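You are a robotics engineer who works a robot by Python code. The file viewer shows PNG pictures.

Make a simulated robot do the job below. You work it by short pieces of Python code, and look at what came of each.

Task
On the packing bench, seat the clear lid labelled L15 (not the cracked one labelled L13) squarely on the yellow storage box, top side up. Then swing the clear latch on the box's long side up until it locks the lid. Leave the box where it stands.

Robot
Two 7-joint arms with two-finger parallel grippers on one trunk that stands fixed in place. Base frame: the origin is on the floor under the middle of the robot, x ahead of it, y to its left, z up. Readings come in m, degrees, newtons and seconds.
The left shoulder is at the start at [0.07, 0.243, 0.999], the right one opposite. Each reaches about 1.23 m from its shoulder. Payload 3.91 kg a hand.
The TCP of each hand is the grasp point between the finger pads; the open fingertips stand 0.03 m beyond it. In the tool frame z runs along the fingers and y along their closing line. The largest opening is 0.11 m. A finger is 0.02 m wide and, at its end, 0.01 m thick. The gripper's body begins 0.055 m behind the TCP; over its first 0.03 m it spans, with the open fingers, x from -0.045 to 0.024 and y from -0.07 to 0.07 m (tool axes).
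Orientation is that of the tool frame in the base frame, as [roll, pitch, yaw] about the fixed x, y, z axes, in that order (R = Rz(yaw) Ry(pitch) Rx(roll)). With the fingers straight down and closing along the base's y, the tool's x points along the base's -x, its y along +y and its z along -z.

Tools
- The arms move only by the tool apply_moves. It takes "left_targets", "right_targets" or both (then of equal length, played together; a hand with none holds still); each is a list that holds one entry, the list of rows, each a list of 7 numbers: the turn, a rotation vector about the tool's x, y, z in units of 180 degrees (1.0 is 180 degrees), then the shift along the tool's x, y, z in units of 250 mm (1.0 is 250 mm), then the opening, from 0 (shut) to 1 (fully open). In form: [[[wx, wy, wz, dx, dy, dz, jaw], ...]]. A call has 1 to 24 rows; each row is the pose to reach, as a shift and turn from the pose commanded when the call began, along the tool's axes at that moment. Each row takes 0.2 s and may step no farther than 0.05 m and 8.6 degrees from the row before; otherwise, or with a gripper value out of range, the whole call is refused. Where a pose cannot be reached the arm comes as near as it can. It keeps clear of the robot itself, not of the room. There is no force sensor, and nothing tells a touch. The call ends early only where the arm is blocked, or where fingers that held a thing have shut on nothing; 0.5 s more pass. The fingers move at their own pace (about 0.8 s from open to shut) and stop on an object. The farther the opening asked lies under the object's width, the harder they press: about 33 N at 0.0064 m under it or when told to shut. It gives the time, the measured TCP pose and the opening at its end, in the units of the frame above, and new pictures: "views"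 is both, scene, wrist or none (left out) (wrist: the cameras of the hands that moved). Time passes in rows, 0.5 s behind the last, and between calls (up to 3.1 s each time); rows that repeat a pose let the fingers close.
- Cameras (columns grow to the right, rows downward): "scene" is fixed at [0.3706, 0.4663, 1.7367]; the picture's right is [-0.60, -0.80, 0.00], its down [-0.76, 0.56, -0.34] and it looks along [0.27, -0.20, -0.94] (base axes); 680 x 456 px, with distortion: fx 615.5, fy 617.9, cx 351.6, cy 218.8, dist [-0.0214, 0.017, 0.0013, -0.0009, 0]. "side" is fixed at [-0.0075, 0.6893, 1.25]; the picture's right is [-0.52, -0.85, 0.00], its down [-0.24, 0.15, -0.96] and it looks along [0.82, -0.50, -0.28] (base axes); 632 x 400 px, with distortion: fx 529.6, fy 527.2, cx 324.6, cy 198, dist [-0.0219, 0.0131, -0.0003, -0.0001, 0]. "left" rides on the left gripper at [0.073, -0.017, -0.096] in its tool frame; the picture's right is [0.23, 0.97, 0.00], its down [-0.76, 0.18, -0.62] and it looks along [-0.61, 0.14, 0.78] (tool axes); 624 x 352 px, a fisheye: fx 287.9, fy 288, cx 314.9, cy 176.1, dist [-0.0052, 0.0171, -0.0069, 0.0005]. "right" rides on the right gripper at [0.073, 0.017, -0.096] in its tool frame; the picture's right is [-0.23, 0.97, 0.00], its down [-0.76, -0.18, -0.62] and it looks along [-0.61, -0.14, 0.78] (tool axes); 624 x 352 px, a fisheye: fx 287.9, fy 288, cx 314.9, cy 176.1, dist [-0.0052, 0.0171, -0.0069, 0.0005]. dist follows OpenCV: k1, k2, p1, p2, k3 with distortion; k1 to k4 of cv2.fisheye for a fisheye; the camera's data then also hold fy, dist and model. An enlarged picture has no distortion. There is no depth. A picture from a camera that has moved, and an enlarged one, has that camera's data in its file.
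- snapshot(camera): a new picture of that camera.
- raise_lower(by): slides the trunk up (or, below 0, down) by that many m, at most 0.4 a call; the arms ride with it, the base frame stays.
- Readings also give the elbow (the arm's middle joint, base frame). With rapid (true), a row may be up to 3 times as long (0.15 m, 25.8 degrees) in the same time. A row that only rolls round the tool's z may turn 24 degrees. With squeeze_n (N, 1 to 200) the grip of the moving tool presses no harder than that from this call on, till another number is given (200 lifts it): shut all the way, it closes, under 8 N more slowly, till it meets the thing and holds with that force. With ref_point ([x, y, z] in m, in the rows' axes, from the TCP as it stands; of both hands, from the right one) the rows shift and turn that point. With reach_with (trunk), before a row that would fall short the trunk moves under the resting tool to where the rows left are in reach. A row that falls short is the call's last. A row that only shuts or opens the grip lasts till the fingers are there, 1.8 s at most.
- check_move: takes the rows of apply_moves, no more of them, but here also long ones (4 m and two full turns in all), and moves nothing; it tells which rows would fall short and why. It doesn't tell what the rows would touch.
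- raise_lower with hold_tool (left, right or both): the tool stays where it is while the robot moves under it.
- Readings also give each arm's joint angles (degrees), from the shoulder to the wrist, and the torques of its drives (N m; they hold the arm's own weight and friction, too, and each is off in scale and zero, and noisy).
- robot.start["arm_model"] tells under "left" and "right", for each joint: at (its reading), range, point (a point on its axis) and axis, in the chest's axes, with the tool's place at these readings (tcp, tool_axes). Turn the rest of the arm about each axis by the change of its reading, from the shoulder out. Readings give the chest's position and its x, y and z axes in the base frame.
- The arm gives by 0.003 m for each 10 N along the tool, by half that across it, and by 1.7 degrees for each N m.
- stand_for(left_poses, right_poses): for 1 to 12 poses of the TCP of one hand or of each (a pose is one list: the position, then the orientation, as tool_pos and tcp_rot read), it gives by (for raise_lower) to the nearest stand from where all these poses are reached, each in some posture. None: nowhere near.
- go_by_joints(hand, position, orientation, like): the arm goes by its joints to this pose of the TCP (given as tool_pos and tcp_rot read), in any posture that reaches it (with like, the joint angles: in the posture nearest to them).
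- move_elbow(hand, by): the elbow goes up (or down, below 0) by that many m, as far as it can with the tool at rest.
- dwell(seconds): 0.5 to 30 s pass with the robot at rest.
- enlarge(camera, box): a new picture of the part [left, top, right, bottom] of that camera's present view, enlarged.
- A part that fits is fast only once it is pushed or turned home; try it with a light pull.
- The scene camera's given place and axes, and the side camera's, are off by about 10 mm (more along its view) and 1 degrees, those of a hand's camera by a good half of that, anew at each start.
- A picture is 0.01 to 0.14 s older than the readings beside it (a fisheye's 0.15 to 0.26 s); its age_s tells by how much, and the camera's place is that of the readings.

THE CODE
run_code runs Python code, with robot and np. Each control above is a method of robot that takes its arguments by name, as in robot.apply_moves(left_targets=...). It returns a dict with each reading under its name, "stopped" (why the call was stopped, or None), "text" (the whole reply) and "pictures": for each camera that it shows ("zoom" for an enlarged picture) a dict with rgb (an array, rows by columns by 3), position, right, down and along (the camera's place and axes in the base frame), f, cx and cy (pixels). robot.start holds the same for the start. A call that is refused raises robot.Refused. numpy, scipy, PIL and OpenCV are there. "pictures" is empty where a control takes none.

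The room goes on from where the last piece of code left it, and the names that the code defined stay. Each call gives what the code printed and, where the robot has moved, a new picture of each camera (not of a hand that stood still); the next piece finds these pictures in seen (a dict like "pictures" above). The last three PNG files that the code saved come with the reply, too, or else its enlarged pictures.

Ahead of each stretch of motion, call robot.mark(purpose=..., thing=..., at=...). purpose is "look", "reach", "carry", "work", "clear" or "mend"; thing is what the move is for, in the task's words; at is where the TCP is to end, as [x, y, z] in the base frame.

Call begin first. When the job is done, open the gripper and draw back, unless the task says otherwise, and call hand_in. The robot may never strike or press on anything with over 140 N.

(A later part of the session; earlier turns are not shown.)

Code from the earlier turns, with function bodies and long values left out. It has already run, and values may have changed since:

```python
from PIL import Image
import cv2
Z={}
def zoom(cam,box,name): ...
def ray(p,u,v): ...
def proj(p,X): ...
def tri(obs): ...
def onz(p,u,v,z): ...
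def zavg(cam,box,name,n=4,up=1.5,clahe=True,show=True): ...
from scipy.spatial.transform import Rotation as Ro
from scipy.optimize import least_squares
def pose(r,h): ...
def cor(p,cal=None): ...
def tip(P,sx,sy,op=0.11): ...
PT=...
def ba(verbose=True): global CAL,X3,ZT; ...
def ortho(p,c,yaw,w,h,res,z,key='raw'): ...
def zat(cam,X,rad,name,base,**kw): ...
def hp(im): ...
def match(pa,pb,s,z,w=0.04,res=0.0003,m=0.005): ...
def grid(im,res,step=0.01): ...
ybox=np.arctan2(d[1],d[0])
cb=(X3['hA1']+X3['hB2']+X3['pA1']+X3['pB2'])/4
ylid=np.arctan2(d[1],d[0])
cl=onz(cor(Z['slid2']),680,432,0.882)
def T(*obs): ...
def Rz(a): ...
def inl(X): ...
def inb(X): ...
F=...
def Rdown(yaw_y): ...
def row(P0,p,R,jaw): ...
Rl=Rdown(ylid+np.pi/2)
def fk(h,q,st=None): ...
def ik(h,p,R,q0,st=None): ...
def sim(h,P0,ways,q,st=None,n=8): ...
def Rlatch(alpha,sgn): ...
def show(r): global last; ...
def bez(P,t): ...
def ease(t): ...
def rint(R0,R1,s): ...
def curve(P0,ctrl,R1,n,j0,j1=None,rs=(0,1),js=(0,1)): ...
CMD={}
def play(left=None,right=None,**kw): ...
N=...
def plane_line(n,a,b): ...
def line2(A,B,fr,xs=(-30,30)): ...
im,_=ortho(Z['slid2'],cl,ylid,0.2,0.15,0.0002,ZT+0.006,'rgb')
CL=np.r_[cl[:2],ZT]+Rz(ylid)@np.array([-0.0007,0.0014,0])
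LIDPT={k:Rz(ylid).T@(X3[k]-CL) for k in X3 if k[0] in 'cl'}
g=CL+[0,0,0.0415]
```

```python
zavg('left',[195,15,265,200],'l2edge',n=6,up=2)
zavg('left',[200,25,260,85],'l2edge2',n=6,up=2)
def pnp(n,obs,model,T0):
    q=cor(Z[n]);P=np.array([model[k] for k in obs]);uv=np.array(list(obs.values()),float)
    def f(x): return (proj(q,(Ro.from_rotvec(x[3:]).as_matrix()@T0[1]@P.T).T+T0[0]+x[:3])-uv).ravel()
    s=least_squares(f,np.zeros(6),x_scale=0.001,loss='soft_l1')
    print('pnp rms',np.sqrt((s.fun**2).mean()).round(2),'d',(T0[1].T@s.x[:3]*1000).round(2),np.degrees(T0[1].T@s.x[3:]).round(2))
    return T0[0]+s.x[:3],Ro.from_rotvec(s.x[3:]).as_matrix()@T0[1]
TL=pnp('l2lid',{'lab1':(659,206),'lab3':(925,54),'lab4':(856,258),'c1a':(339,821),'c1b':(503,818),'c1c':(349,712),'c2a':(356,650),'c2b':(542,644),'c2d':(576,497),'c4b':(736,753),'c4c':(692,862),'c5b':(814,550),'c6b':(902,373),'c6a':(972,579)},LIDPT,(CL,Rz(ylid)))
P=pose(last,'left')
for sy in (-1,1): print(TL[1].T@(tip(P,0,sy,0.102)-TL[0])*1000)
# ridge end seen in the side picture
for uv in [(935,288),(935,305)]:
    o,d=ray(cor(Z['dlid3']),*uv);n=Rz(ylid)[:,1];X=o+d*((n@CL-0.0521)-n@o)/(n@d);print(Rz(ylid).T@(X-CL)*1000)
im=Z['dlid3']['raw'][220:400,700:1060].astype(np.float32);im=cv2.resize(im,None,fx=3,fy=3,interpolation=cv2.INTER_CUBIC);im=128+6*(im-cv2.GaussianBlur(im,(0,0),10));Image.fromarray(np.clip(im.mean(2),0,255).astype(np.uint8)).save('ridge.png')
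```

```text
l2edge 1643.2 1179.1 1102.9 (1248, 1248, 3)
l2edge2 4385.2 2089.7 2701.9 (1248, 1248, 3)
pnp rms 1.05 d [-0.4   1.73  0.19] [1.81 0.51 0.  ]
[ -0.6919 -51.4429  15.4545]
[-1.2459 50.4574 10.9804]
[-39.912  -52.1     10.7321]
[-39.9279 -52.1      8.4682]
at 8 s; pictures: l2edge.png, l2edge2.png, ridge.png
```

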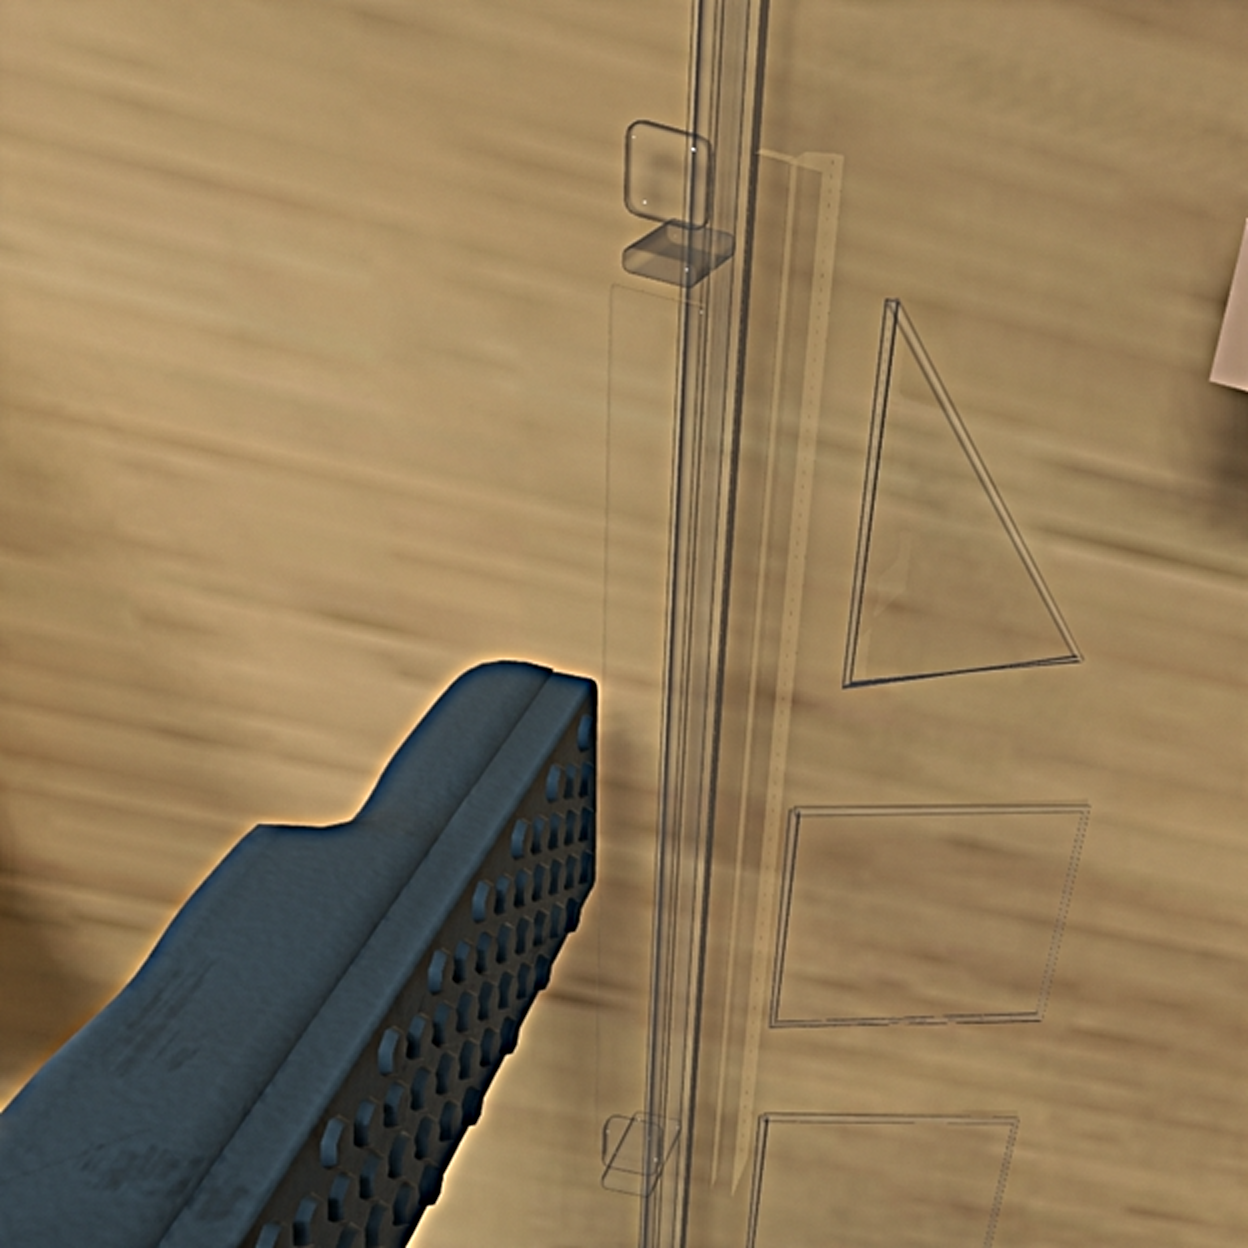

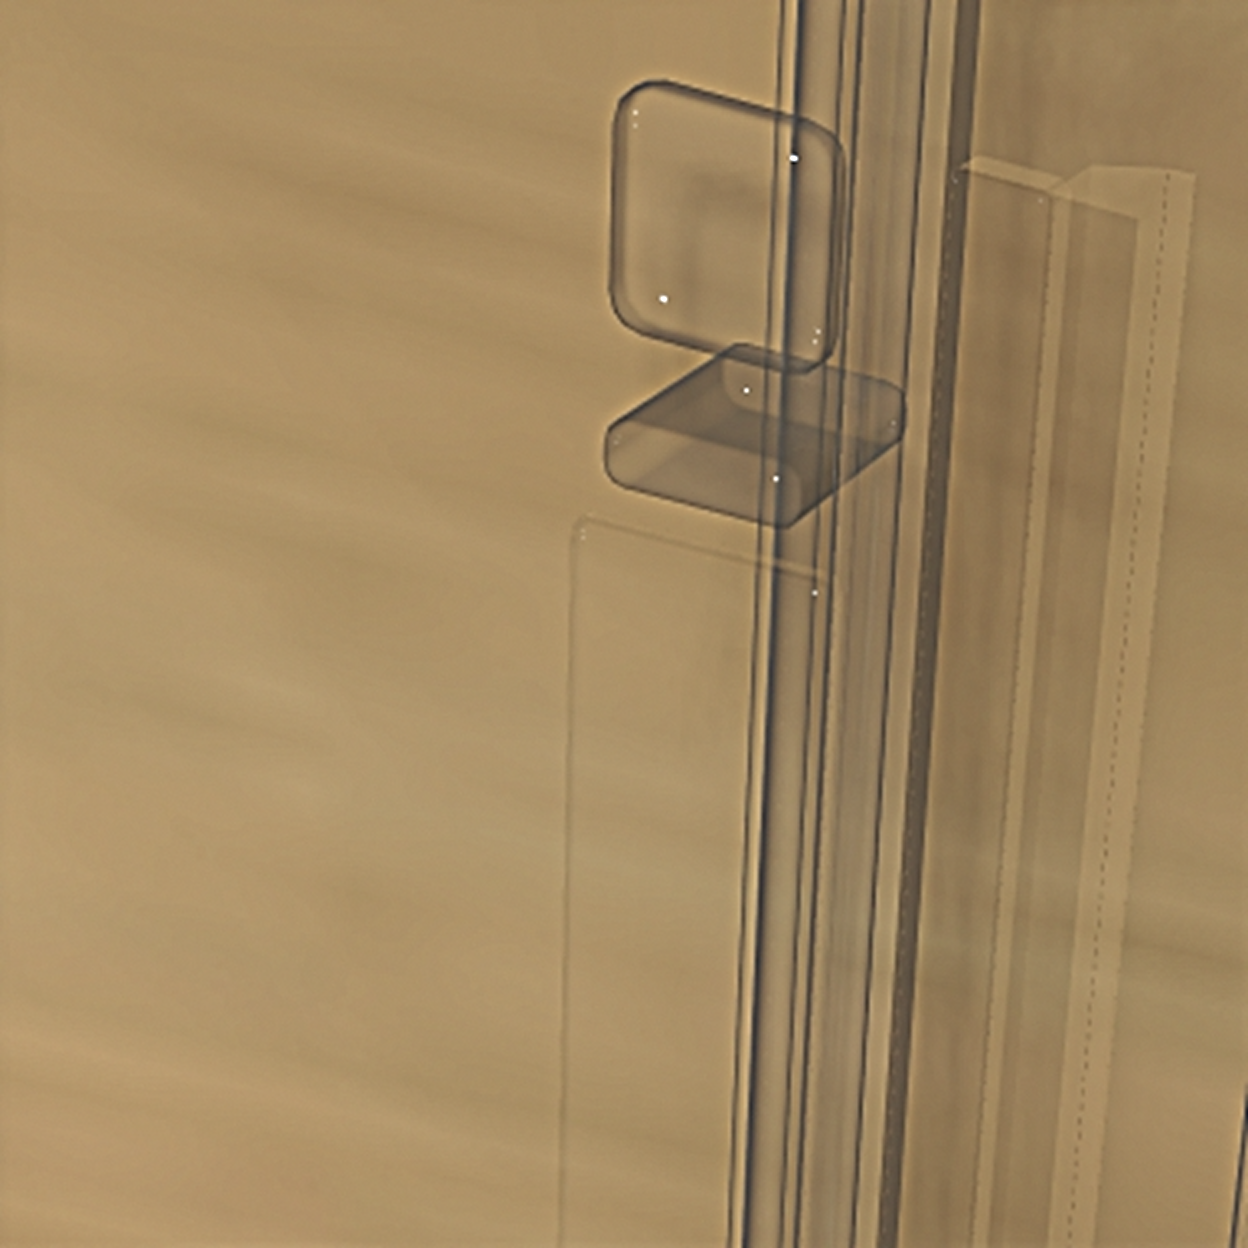

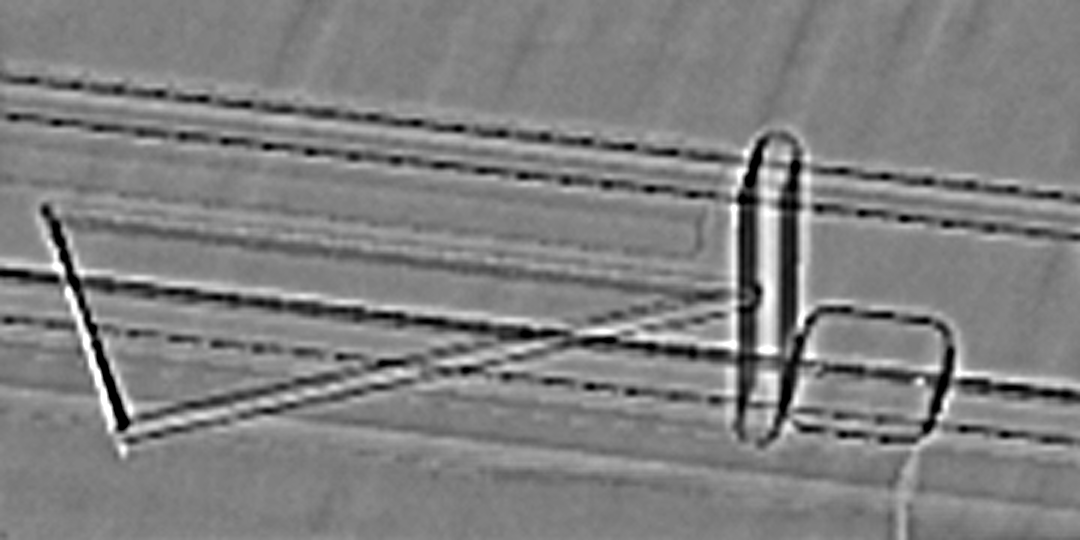

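```python
def camfix(n,ref,sites,w=0.02,verbose=True):
    # refine pose of picture n against table texture in ref; returns corrected copy
    obs=[]
    for s in sites:
        mx,X=match(Z[ref],Z[n],s,ZT,w=w,res=0.0002,m=0.004)
        if mx>0.8:
            obs.append((np.r_[s[:2],ZT],proj(cor(Z[n]),X)[0]))
            if verbose: print(inl(np.r_[s[:2],ZT]).round(0),round(mx,2),(Rz(ylid).T@(X-np.r_[s[:2],ZT])*1000).round(2))
    return obs
ss=[CL+Rz(ylid)@np.array([x,y,0])/1000 for x,y in [(-35,-65),(-20,-65),(-20,0),(10,0),(40,0),(90,0),(90,-30),(-10,70),(20,-20),(20,20)]]
o=camfix('l2lid','l1lid',ss)
zavg('scene',[345,295,400,370],'s2lid',n=4,up=2)
print([ (k,proj(cor(Z['s2lid']),X3[k])[0].round(1)) for k in ['lab1','lab2','lab3','lab4']])
a,_=ortho(Z['s2lid'],CL+Rz(ylid)@np.array([-0.06,0.025,0]),ylid,0.06,0.08,0.0001,ZT+0.006,'rgb');b,_=ortho(Z['slid2'],CL+Rz(ylid)@np.array([-0.06,0.025,0]),ylid,0.06,0.08,0.0001,ZT+0.006,'rgb')
Image.fromarray(np.hstack([a,b])).save('cmp.png')
```

```text
[-21.   1.   0.] 0.97 [-0.95 -0.14  0.  ]
[9. 1. 0.] 0.95 [-1.23  0.14  0.  ]
[39.  1.  0.] 0.91 [-1.45  0.14  0.  ]
[ 19. -19.   0.] 0.8 [-1.29  0.29  0.  ]
[19. 21.  0.] 0.9 [-1.36 -0.55  0.  ]
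s2lid 7497.6 425.3 -923.9 (910, 1360, 3)
[('lab1', array([593.6, 283.8])), ('lab2', array([757.4, 306.9])), ('lab3', array([735.3, 486.8])), ('lab4', array([568.6, 464.9]))]
at 8 s; pictures: s2lid.png, cmp.png
```

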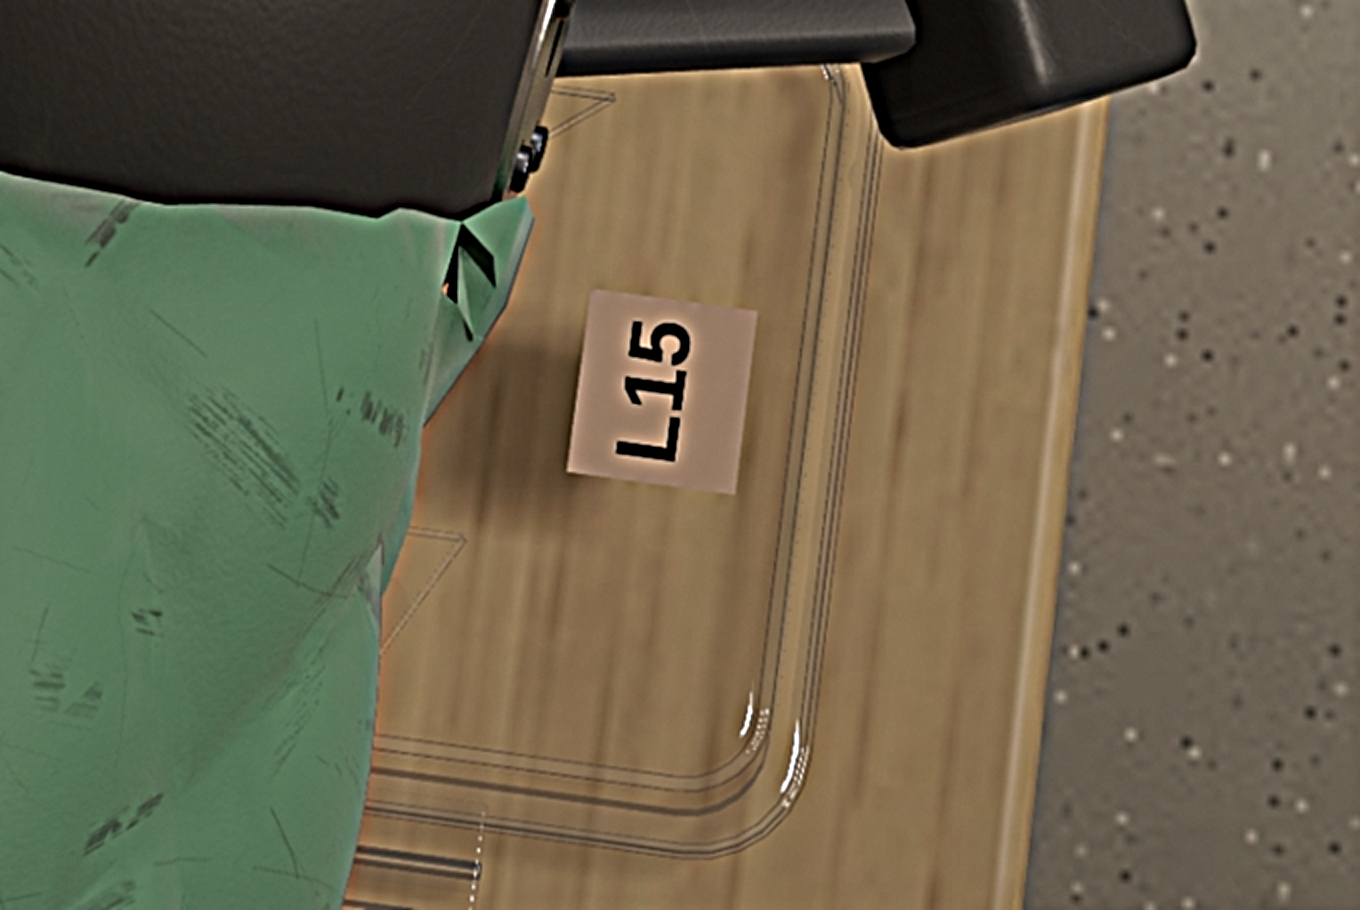

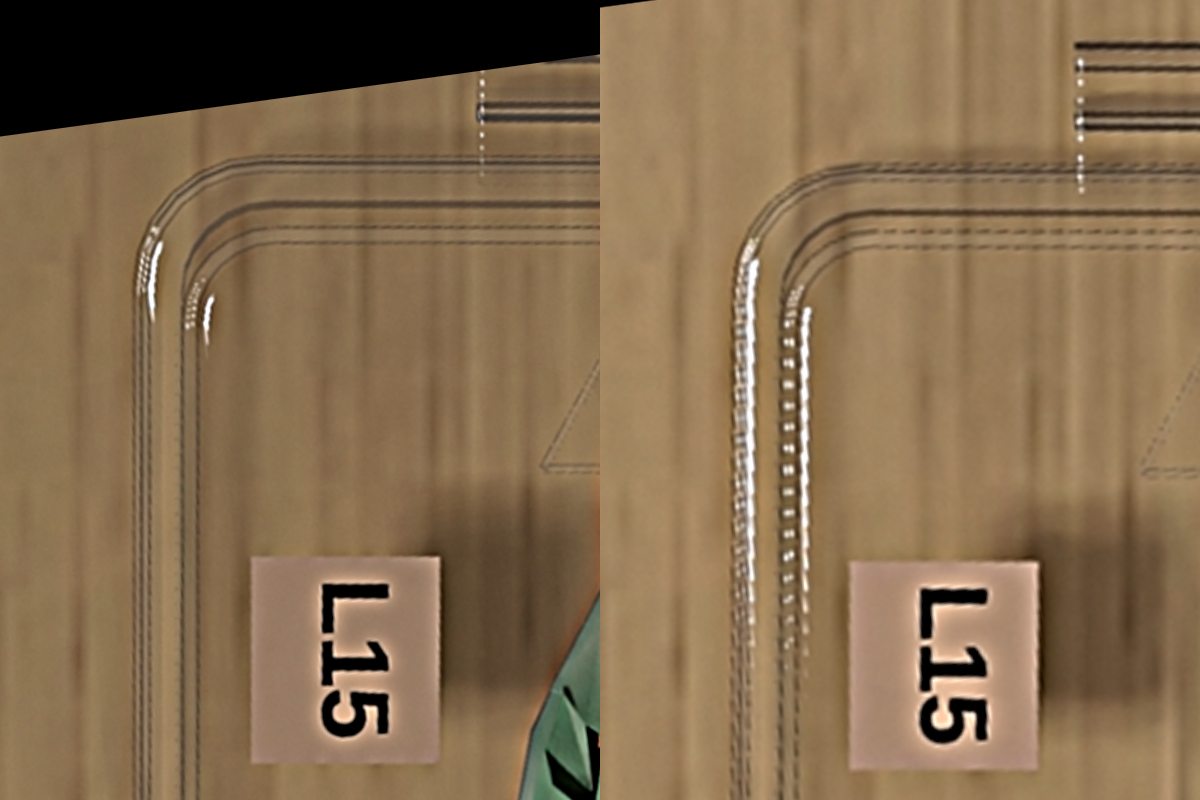

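```python
LY=Rz(ylid)[:,1];LX=Rz(ylid)[:,0]
g2=g-0.003*LY+[0,0,-0.0025]
robot.mark(purpose='mend',thing='clear lid L15',at=list(map(float,g2)))
r=play(left=[(g-0.001*LY+[0,0,0.001],Rl,1),(g-0.0025*LY+[0,0,0.001],Rl,1),(g-0.003*LY+[0,0,-0.001],Rl,1),(g2,Rl,1)])
P=pose(last,'left')
for sy in (-1,1): print(Rz(ylid).T@(tip(P,0,sy,0.11)-CL)*1000)
zavg('left',[175,60,450,260],'l3lid',n=3,up=2)
```

```text
left err mm [-1.6 -0.3 -0.1] deg [ 0.14 -0.28  0.23]
stopped None
time 9.6
left_tool_pos [0.5233, 0.3942, 0.9186]
left_tcp_rot [-179.9, 0.3, -134.7]
left_opening 0.1099
left_elbow [0.1915, 0.7707, 1.1669]
left_joint angles [97.7, 80.8, -104.4, 134.8, 85.3, -84.0, 99.5]
left_joint torques [20.73, -3.38, 13.04, 0.01, 0.1, 0.44, -0.24]
right_tool_pos [0.6388, 0.0522, 1.1109]
right_tcp_rot [-180.0, -0.1, 180.0]
right_opening 0.1101
right_elbow [0.5808, -0.4244, 1.1491]
right_joint angles [87.6, 23.2, -70.6, 111.5, -85.6, 107.9, -91.4]
right_joint torques [48.79, -0.13, 22.37, -0.1, -0.07, 0.15, -0.05]
chest position [0.0091, 0.0034, 1.1585]
[ -0.9743 -57.1219   8.9838]
[-1.4059 52.8771  8.7918]
l3lid 1132.2 637.1 703.3 (1248, 1248, 3)
at 10 s; pictures: scene, left, side, l3lid.png
```

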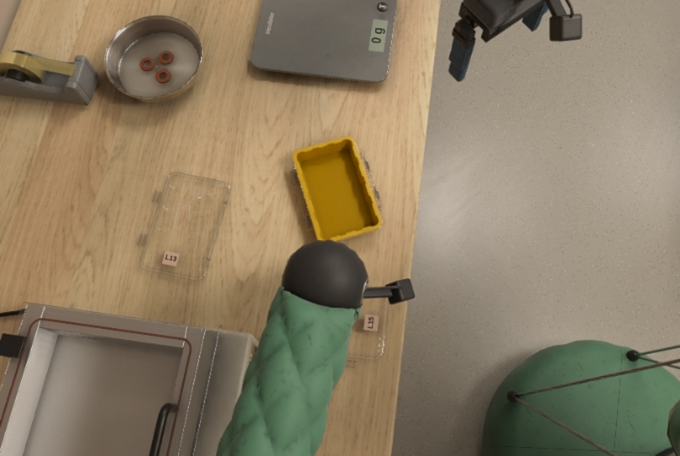

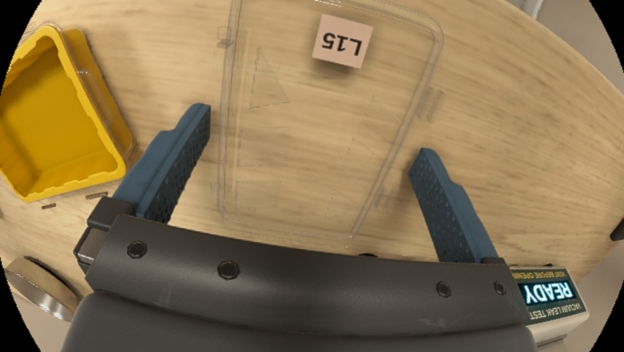

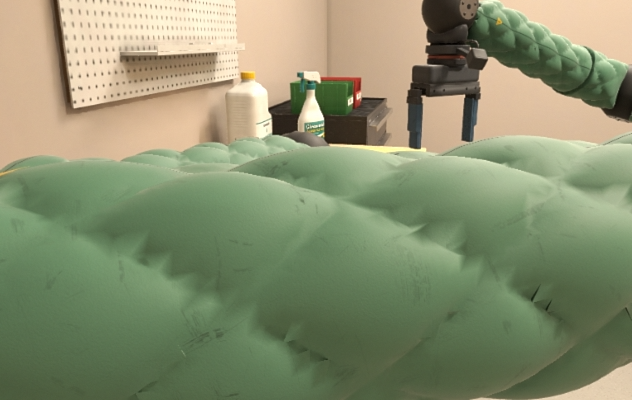

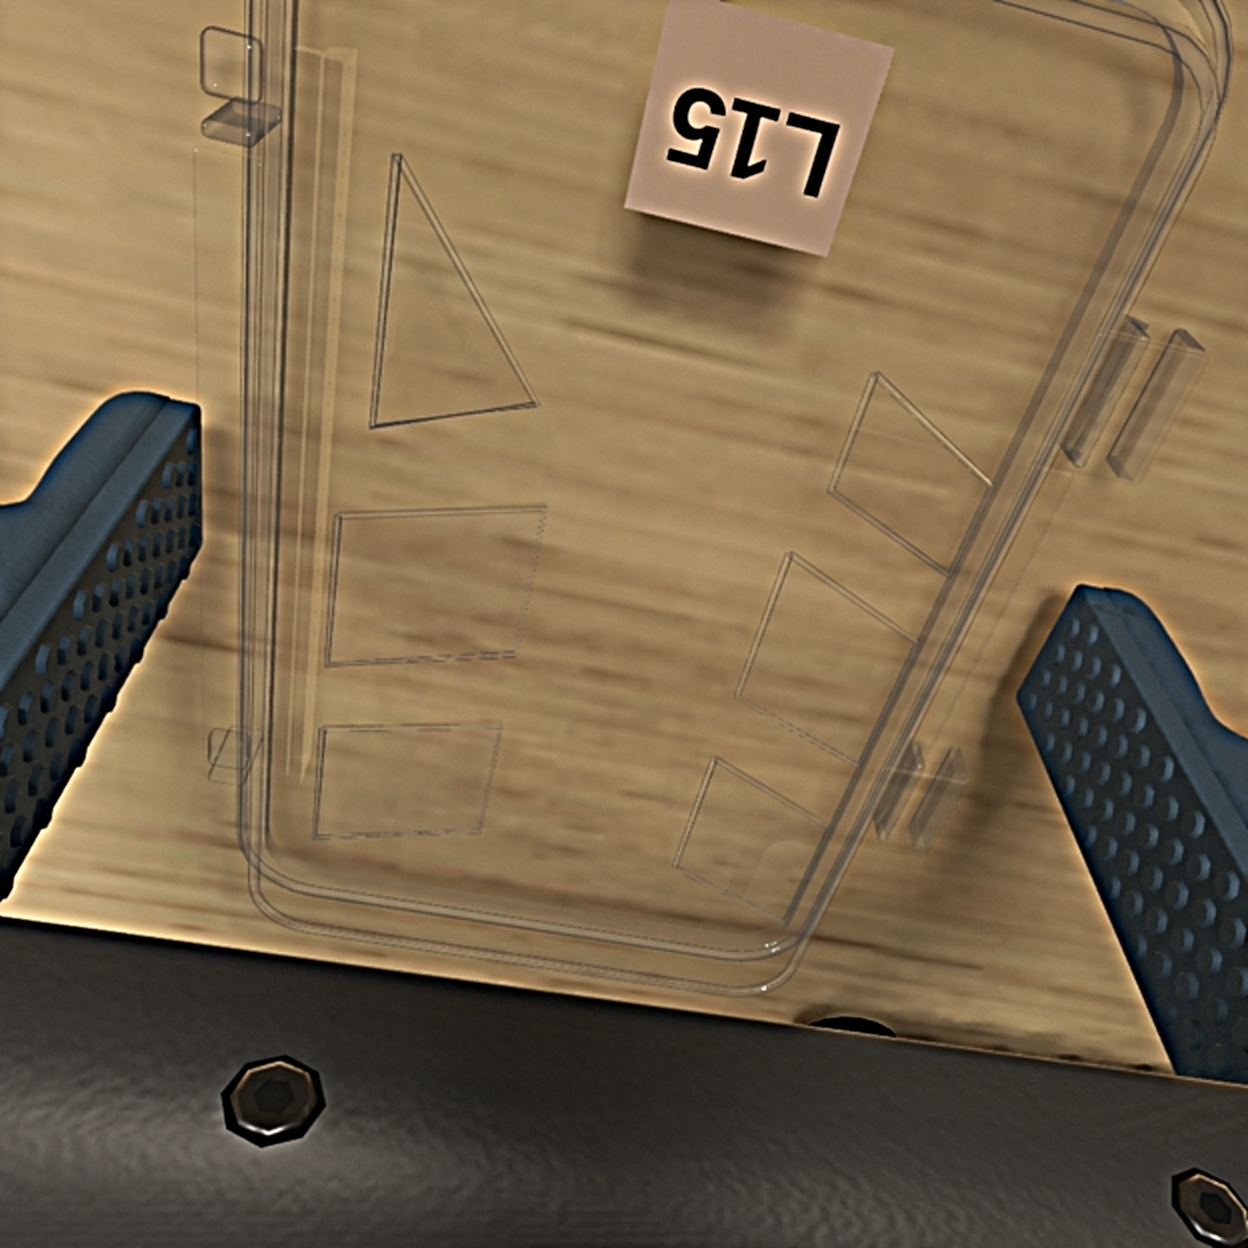

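```python
TL=pnp('l3lid',{'lab1':(625,207),'lab3':(894,48),'lab4':(827,256),'c1a':(313,838),'c1b':(483,831),'c1c':(321,728),'c2a':(325,666),'c2b':(516,656),'c2d':(548,505),'c4b':(714,757),'c4c':(675,866),'c5b':(790,552),'c6b':(876,372),'c6a':(949,577)},LIDPT,(CL,Rz(ylid)))
P=pose(last,'left')
for sy in (-1,1): print(TL[1].T@(tip(P,0,sy,0.11)-TL[0])*1000)
```

```text
pnp rms 1.26 d [-0.59 -4.5  -0.81] [-0.37  0.3   0.23]
[ -0.6484 -52.6806   9.447 ]
[-0.6411 57.3182  9.9669]
at 10 s; pictures: none, as the robot has not moved
```

```python
g3=g2-0.0058*LY+[0,0,-0.0008]
robot.mark(purpose='reach',thing='clear lid L15',at=list(map(float,g3)))
r=play(left=[((g2+g3)/2,Rl,1),(g3,Rl,0.97),(g3,Rl,0)],squeeze_n=20)
zavg('left',[175,60,450,260],'l4lid',n=3,up=2)
```

```text
left err mm [-1.1 -0.8 -0.3] deg [-0.07  0.07  0.33]
stopped None
time 10.9
left_tool_pos [0.5279, 0.3896, 0.9176]
left_tcp_rot [-180.0, -0.1, -134.6]
left_opening 0.1025
left_elbow [0.1975, 0.7687, 1.1694]
left_joint angles [98.9, 79.9, -106.1, 134.3, 85.4, -83.4, 99.9]
left_joint torques [21.78, -3.34, 13.83, -0.1, 0.25, 0.48, -0.29]
right_tool_pos [0.639, 0.0521, 1.1108]
right_tcp_rot [-180.0, -0.1, 179.9]
right_opening 0.1101
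right_elbow [0.5808, -0.4244, 1.1491]
right_joint angles [87.5, 23.3, -70.6, 111.6, -85.7, 107.9, -91.4]
right_joint torques [49.18, -0.83, 21.45, 0.09, 0.09, 0.09, 0.03]
chest position [0.0104, 0.0039, 1.1615]
l4lid 1132.2 637.1 703.3 (1248, 1248, 3)
at 11 s; pictures: scene, left, side, l4lid.png
```

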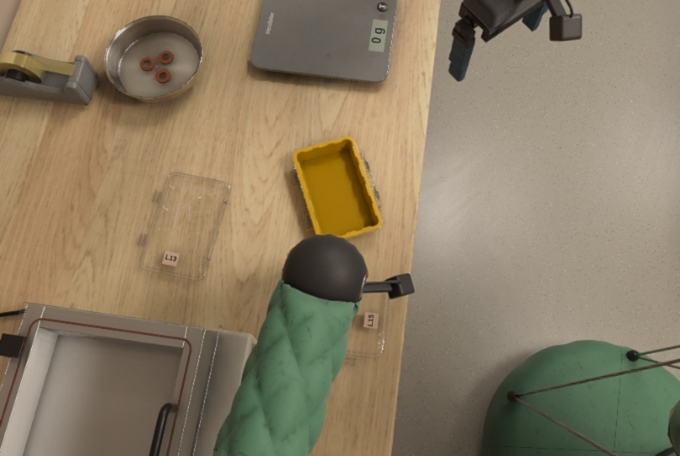

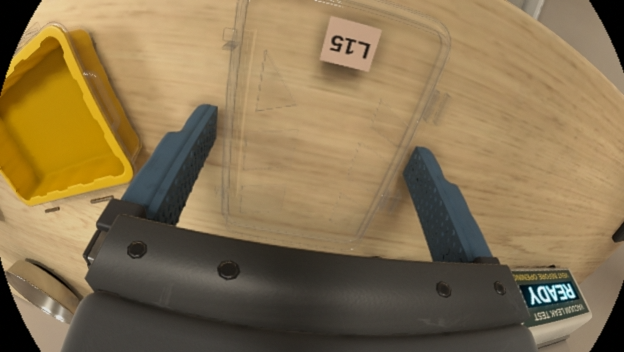

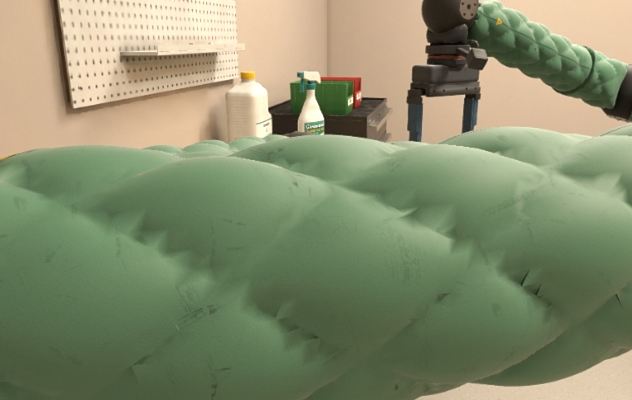

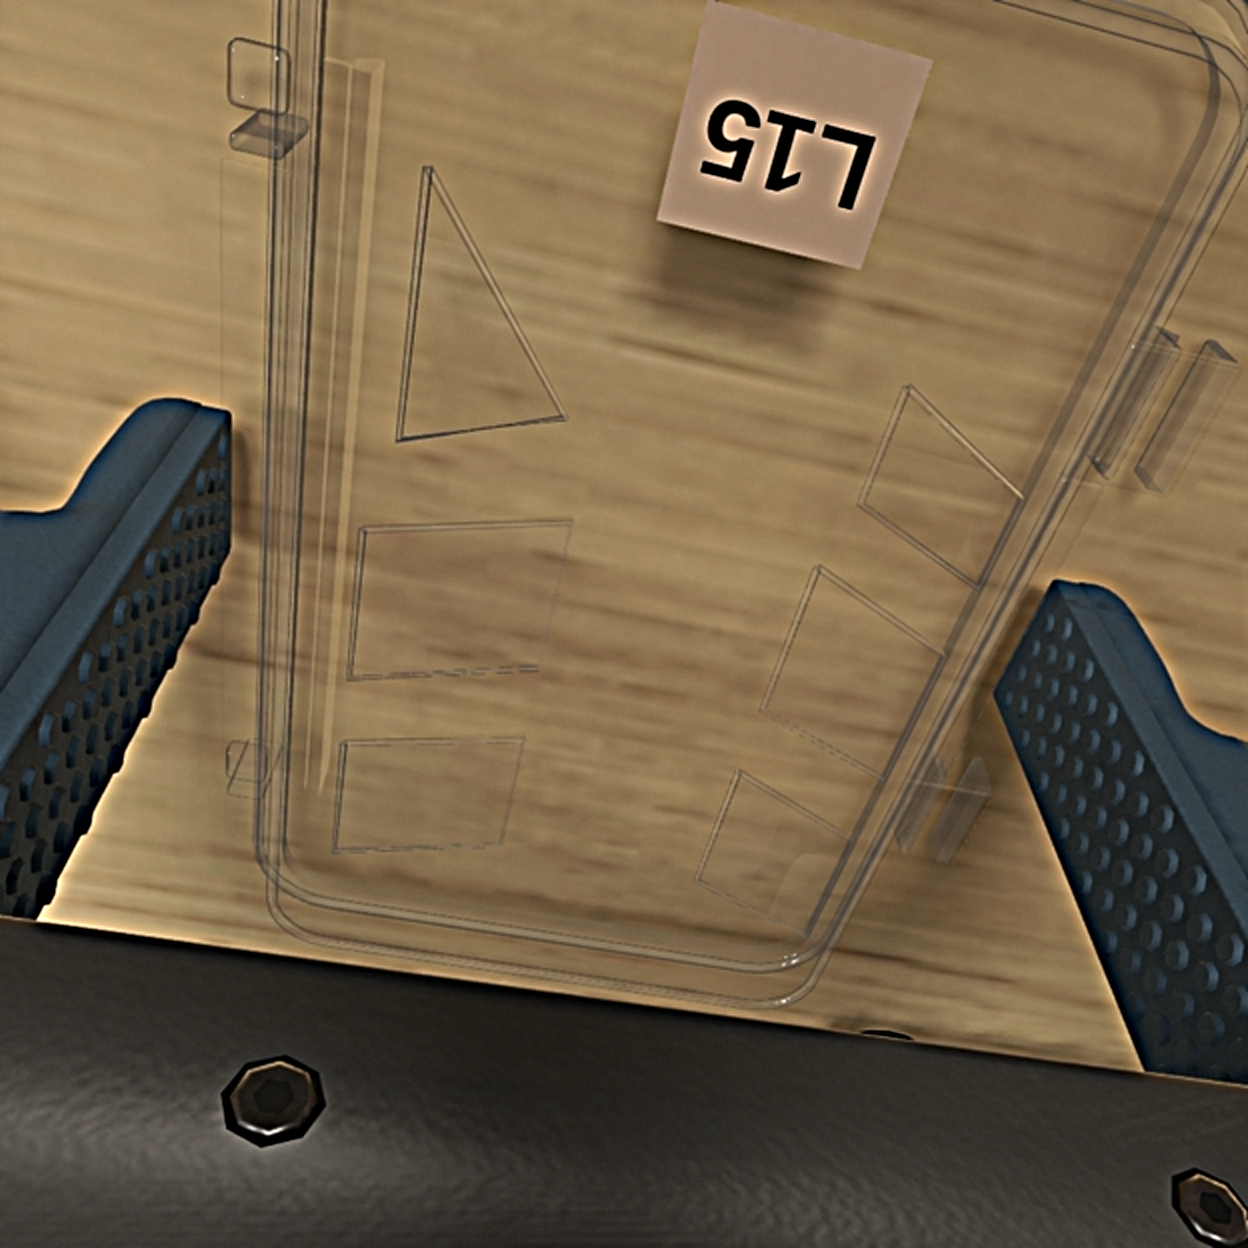

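```python
TL=pnp('l4lid',{'lab1':(656,219),'lab3':(933,61),'lab4':(860,269),'c1a':(332,853),'c1b':(503,843),'c1c':(342,742),'c2a':(347,681),'c2b':(540,669),'c2d':(573,519),'c4b':(739,771),'c4c':(696,879),'c5b':(818,566),'c6b':(908,385),'c6a':(979,589)},LIDPT,(CL,Rz(ylid)))
P=pose(last,'left')
for sy in (-1,1): print(TL[1].T@(tip(P,0,sy,0.1025)-TL[0])*1000)
def enh(n,box,name,k=3,gain=6,sig=10):
    im=Z[n]['raw'][box[1]:box[3],box[0]:box[2]].astype(np.float32);im=cv2.resize(im,None,fx=k,fy=k,interpolation=cv2.INTER_CUBIC);im=128+gain*(im-cv2.GaussianBlur(im,(0,0),sig));Image.fromarray(np.clip(im.mean(2),0,255).astype(np.uint8)).save(name+'.png')
enh('dlid2',(170,470,570,650),'e1')
zavg('left',[385,85,455,200],'l4h',n=8,up=2,show=False)
enh('l4h',(0,0,1248,1248),'e2',k=1,gain=7,sig=12)
zavg('left',[368,160,425,225],'l4h2',n=8,up=2,show=False)
enh('l4h2',(0,0,1248,1248),'e3',k=1,gain=9,sig=16)
```

```text
pnp rms 1.32 d [ 0.07 -8.26  0.57] [-0.33  0.51  0.39]
[ -1.6012 -51.595    7.0038]
[-1.4878 50.9032  7.5951]
l4h 2785.0 -488.3 995.5 (1248, 1248, 3)
l4h2 4655.6 -756.9 341.3 (1248, 1248, 3)
at 11 s; pictures: e1.png, e2.png, e3.png
```

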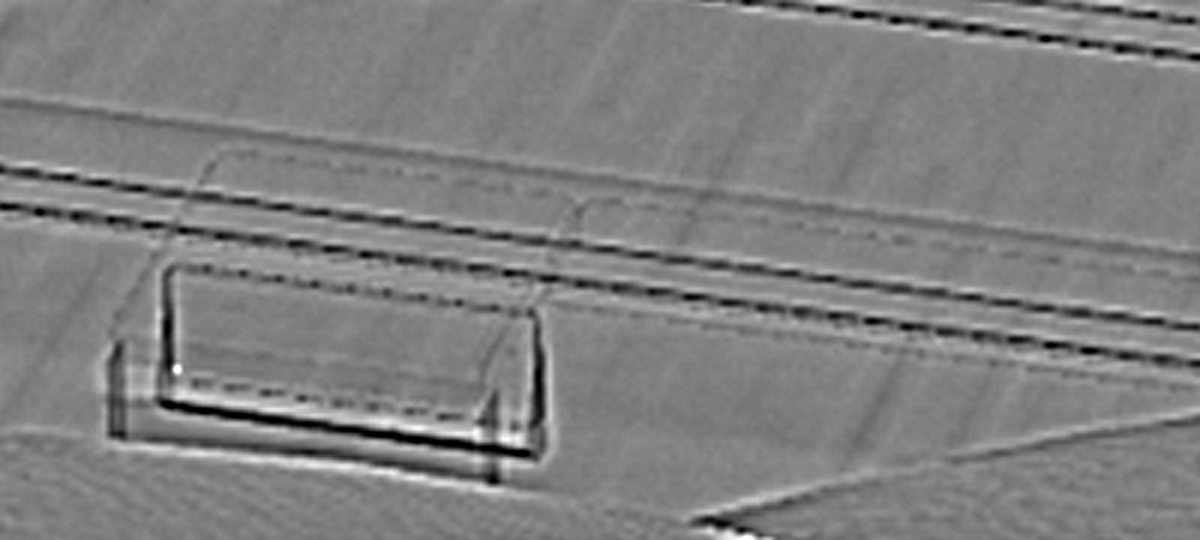

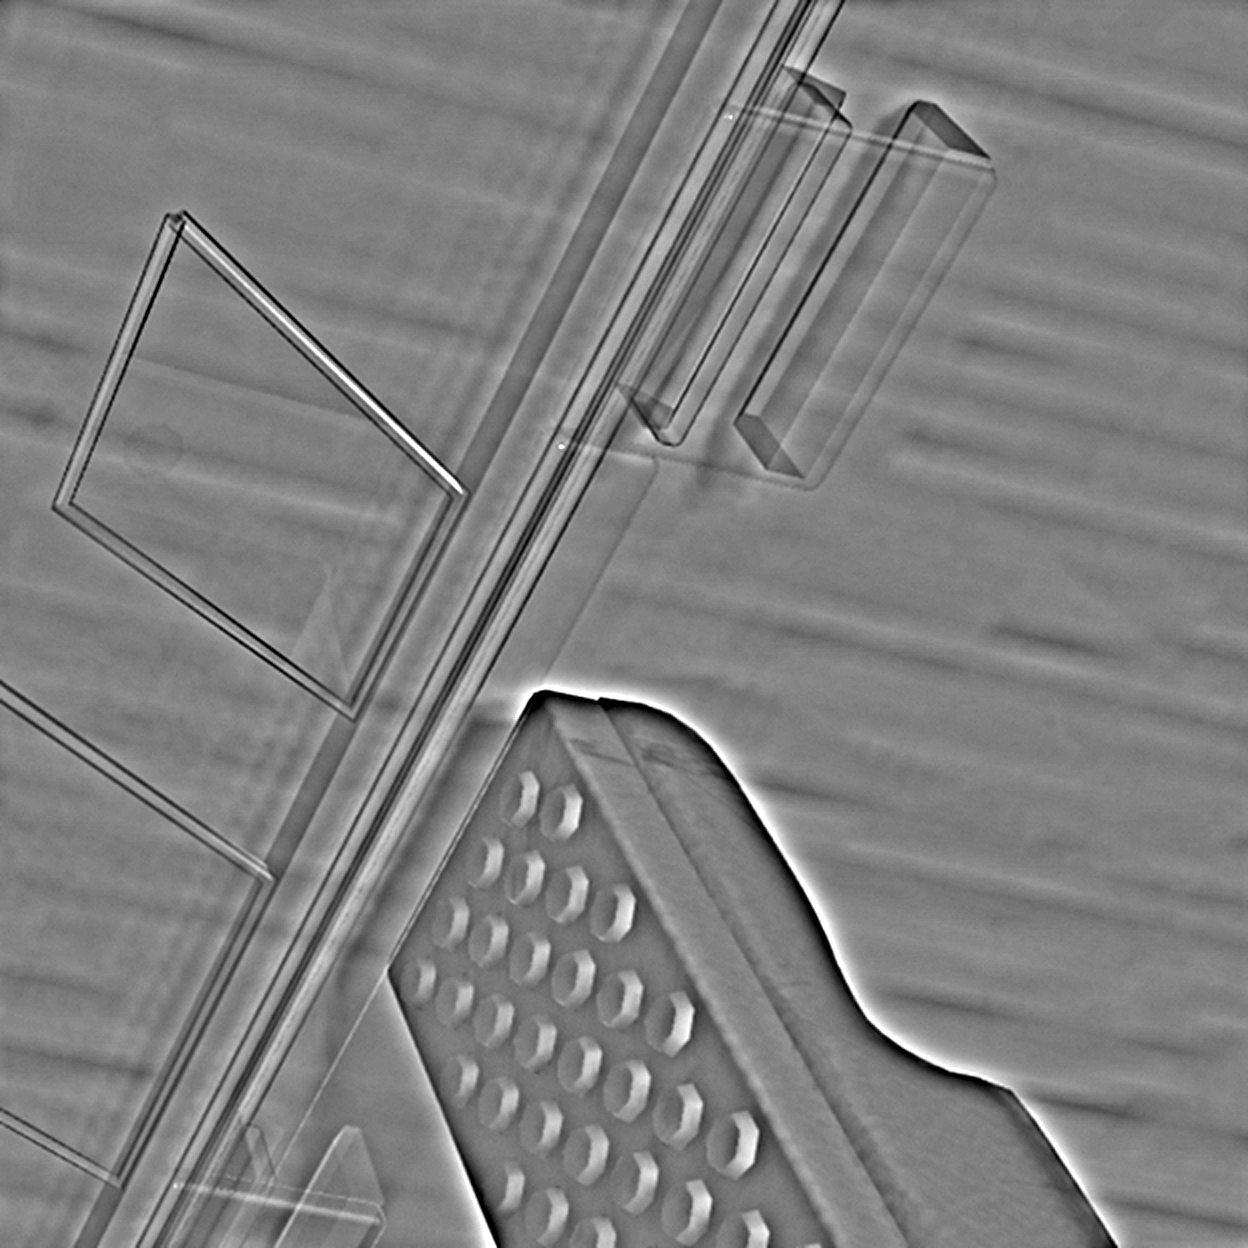

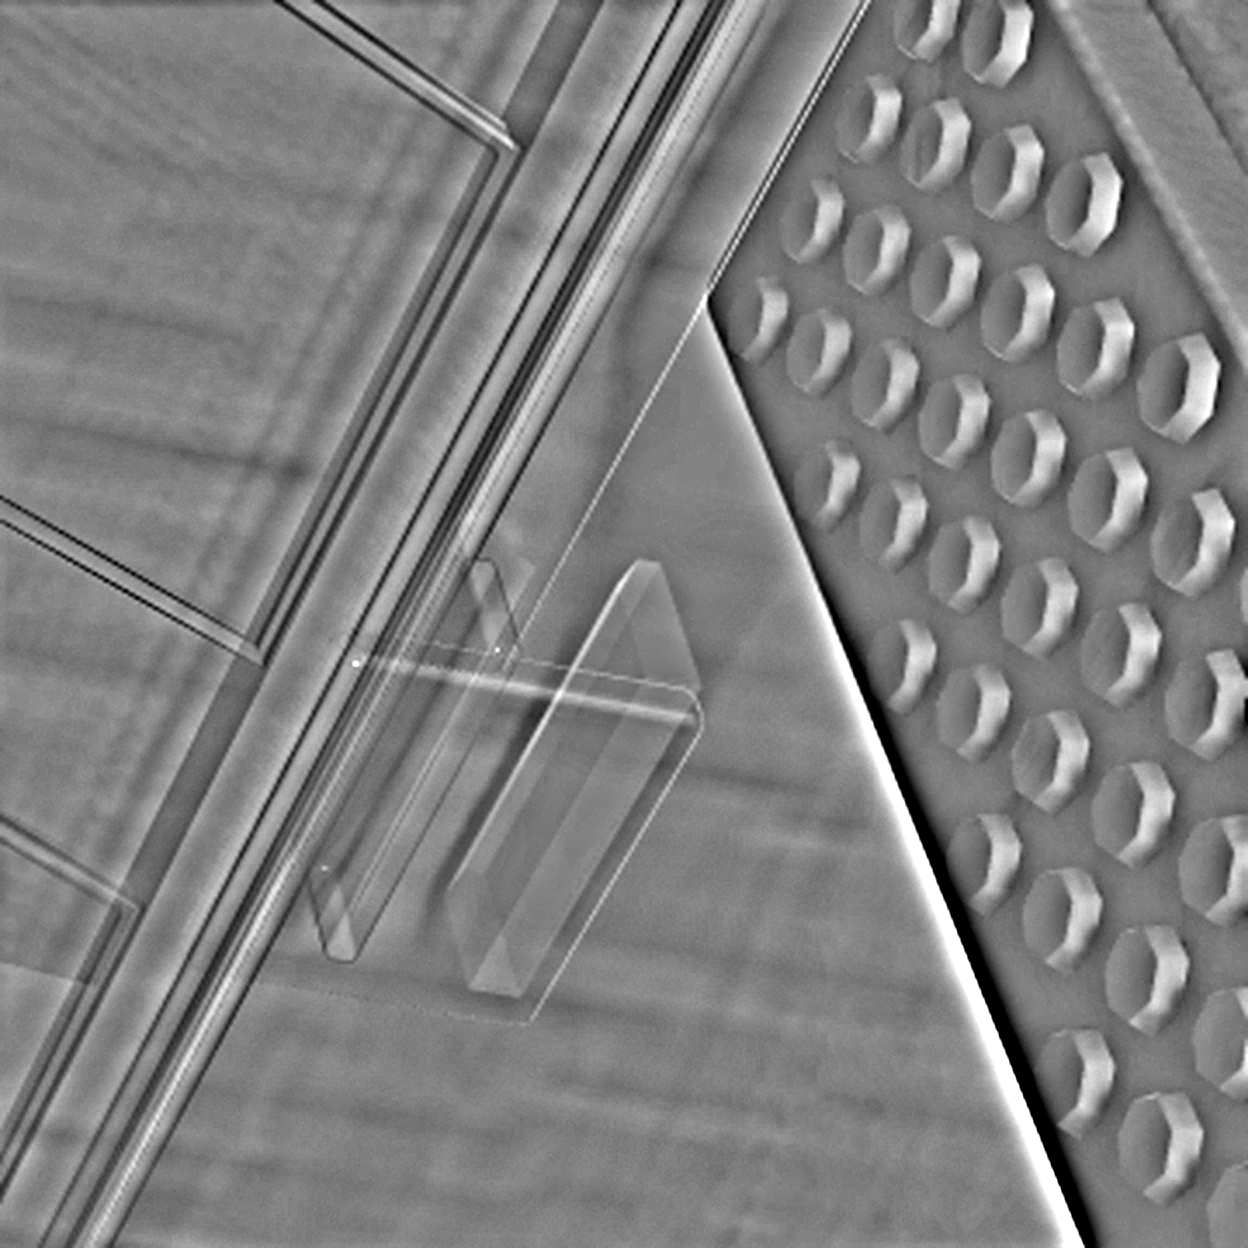

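```python
g4=g3+[0,0,-0.0028]
robot.mark(purpose='mend',thing='clear lid L15',at=list(map(float,g4)))
r=play(left=[(g3,Rl,0.99),((g3+g4)/2,Rl,0.99),(g4,Rl,0.99),(g4,Rl,0.99),(g4,Rl,0)])
zavg('left',[175,60,450,260],'l5lid',n=3,up=2)
```

```text
left err mm [-1.  -1.  -0.8] deg [-0.14  0.14  0.33]
stopped None
time 12.6
left_tool_pos [0.528, 0.3894, 0.9143]
left_tcp_rot [-180.0, -0.2, -134.6]
left_opening 0.1026
left_elbow [0.1975, 0.7687, 1.1694]
left_joint angles [98.5, 79.9, -106.1, 134.1, 85.3, -83.1, 99.8]
left_joint torques [21.5, -3.18, 14.02, -0.7, 0.26, 0.42, -0.3]
right_tool_pos [0.6389, 0.0521, 1.1108]
right_tcp_rot [-180.0, -0.1, 180.0]
right_opening 0.1101
right_elbow [0.5808, -0.4244, 1.1491]
right_joint angles [87.5, 23.3, -70.6, 111.6, -85.7, 107.9, -91.4]
right_joint torques [48.64, 0.44, 21.71, -0.2, 0.17, 0.14, 0.05]
chest position [0.0103, 0.0039, 1.1615]
l5lid 1132.2 637.1 703.3 (1248, 1248, 3)
at 13 s; pictures: scene, side, l5lid.png
```

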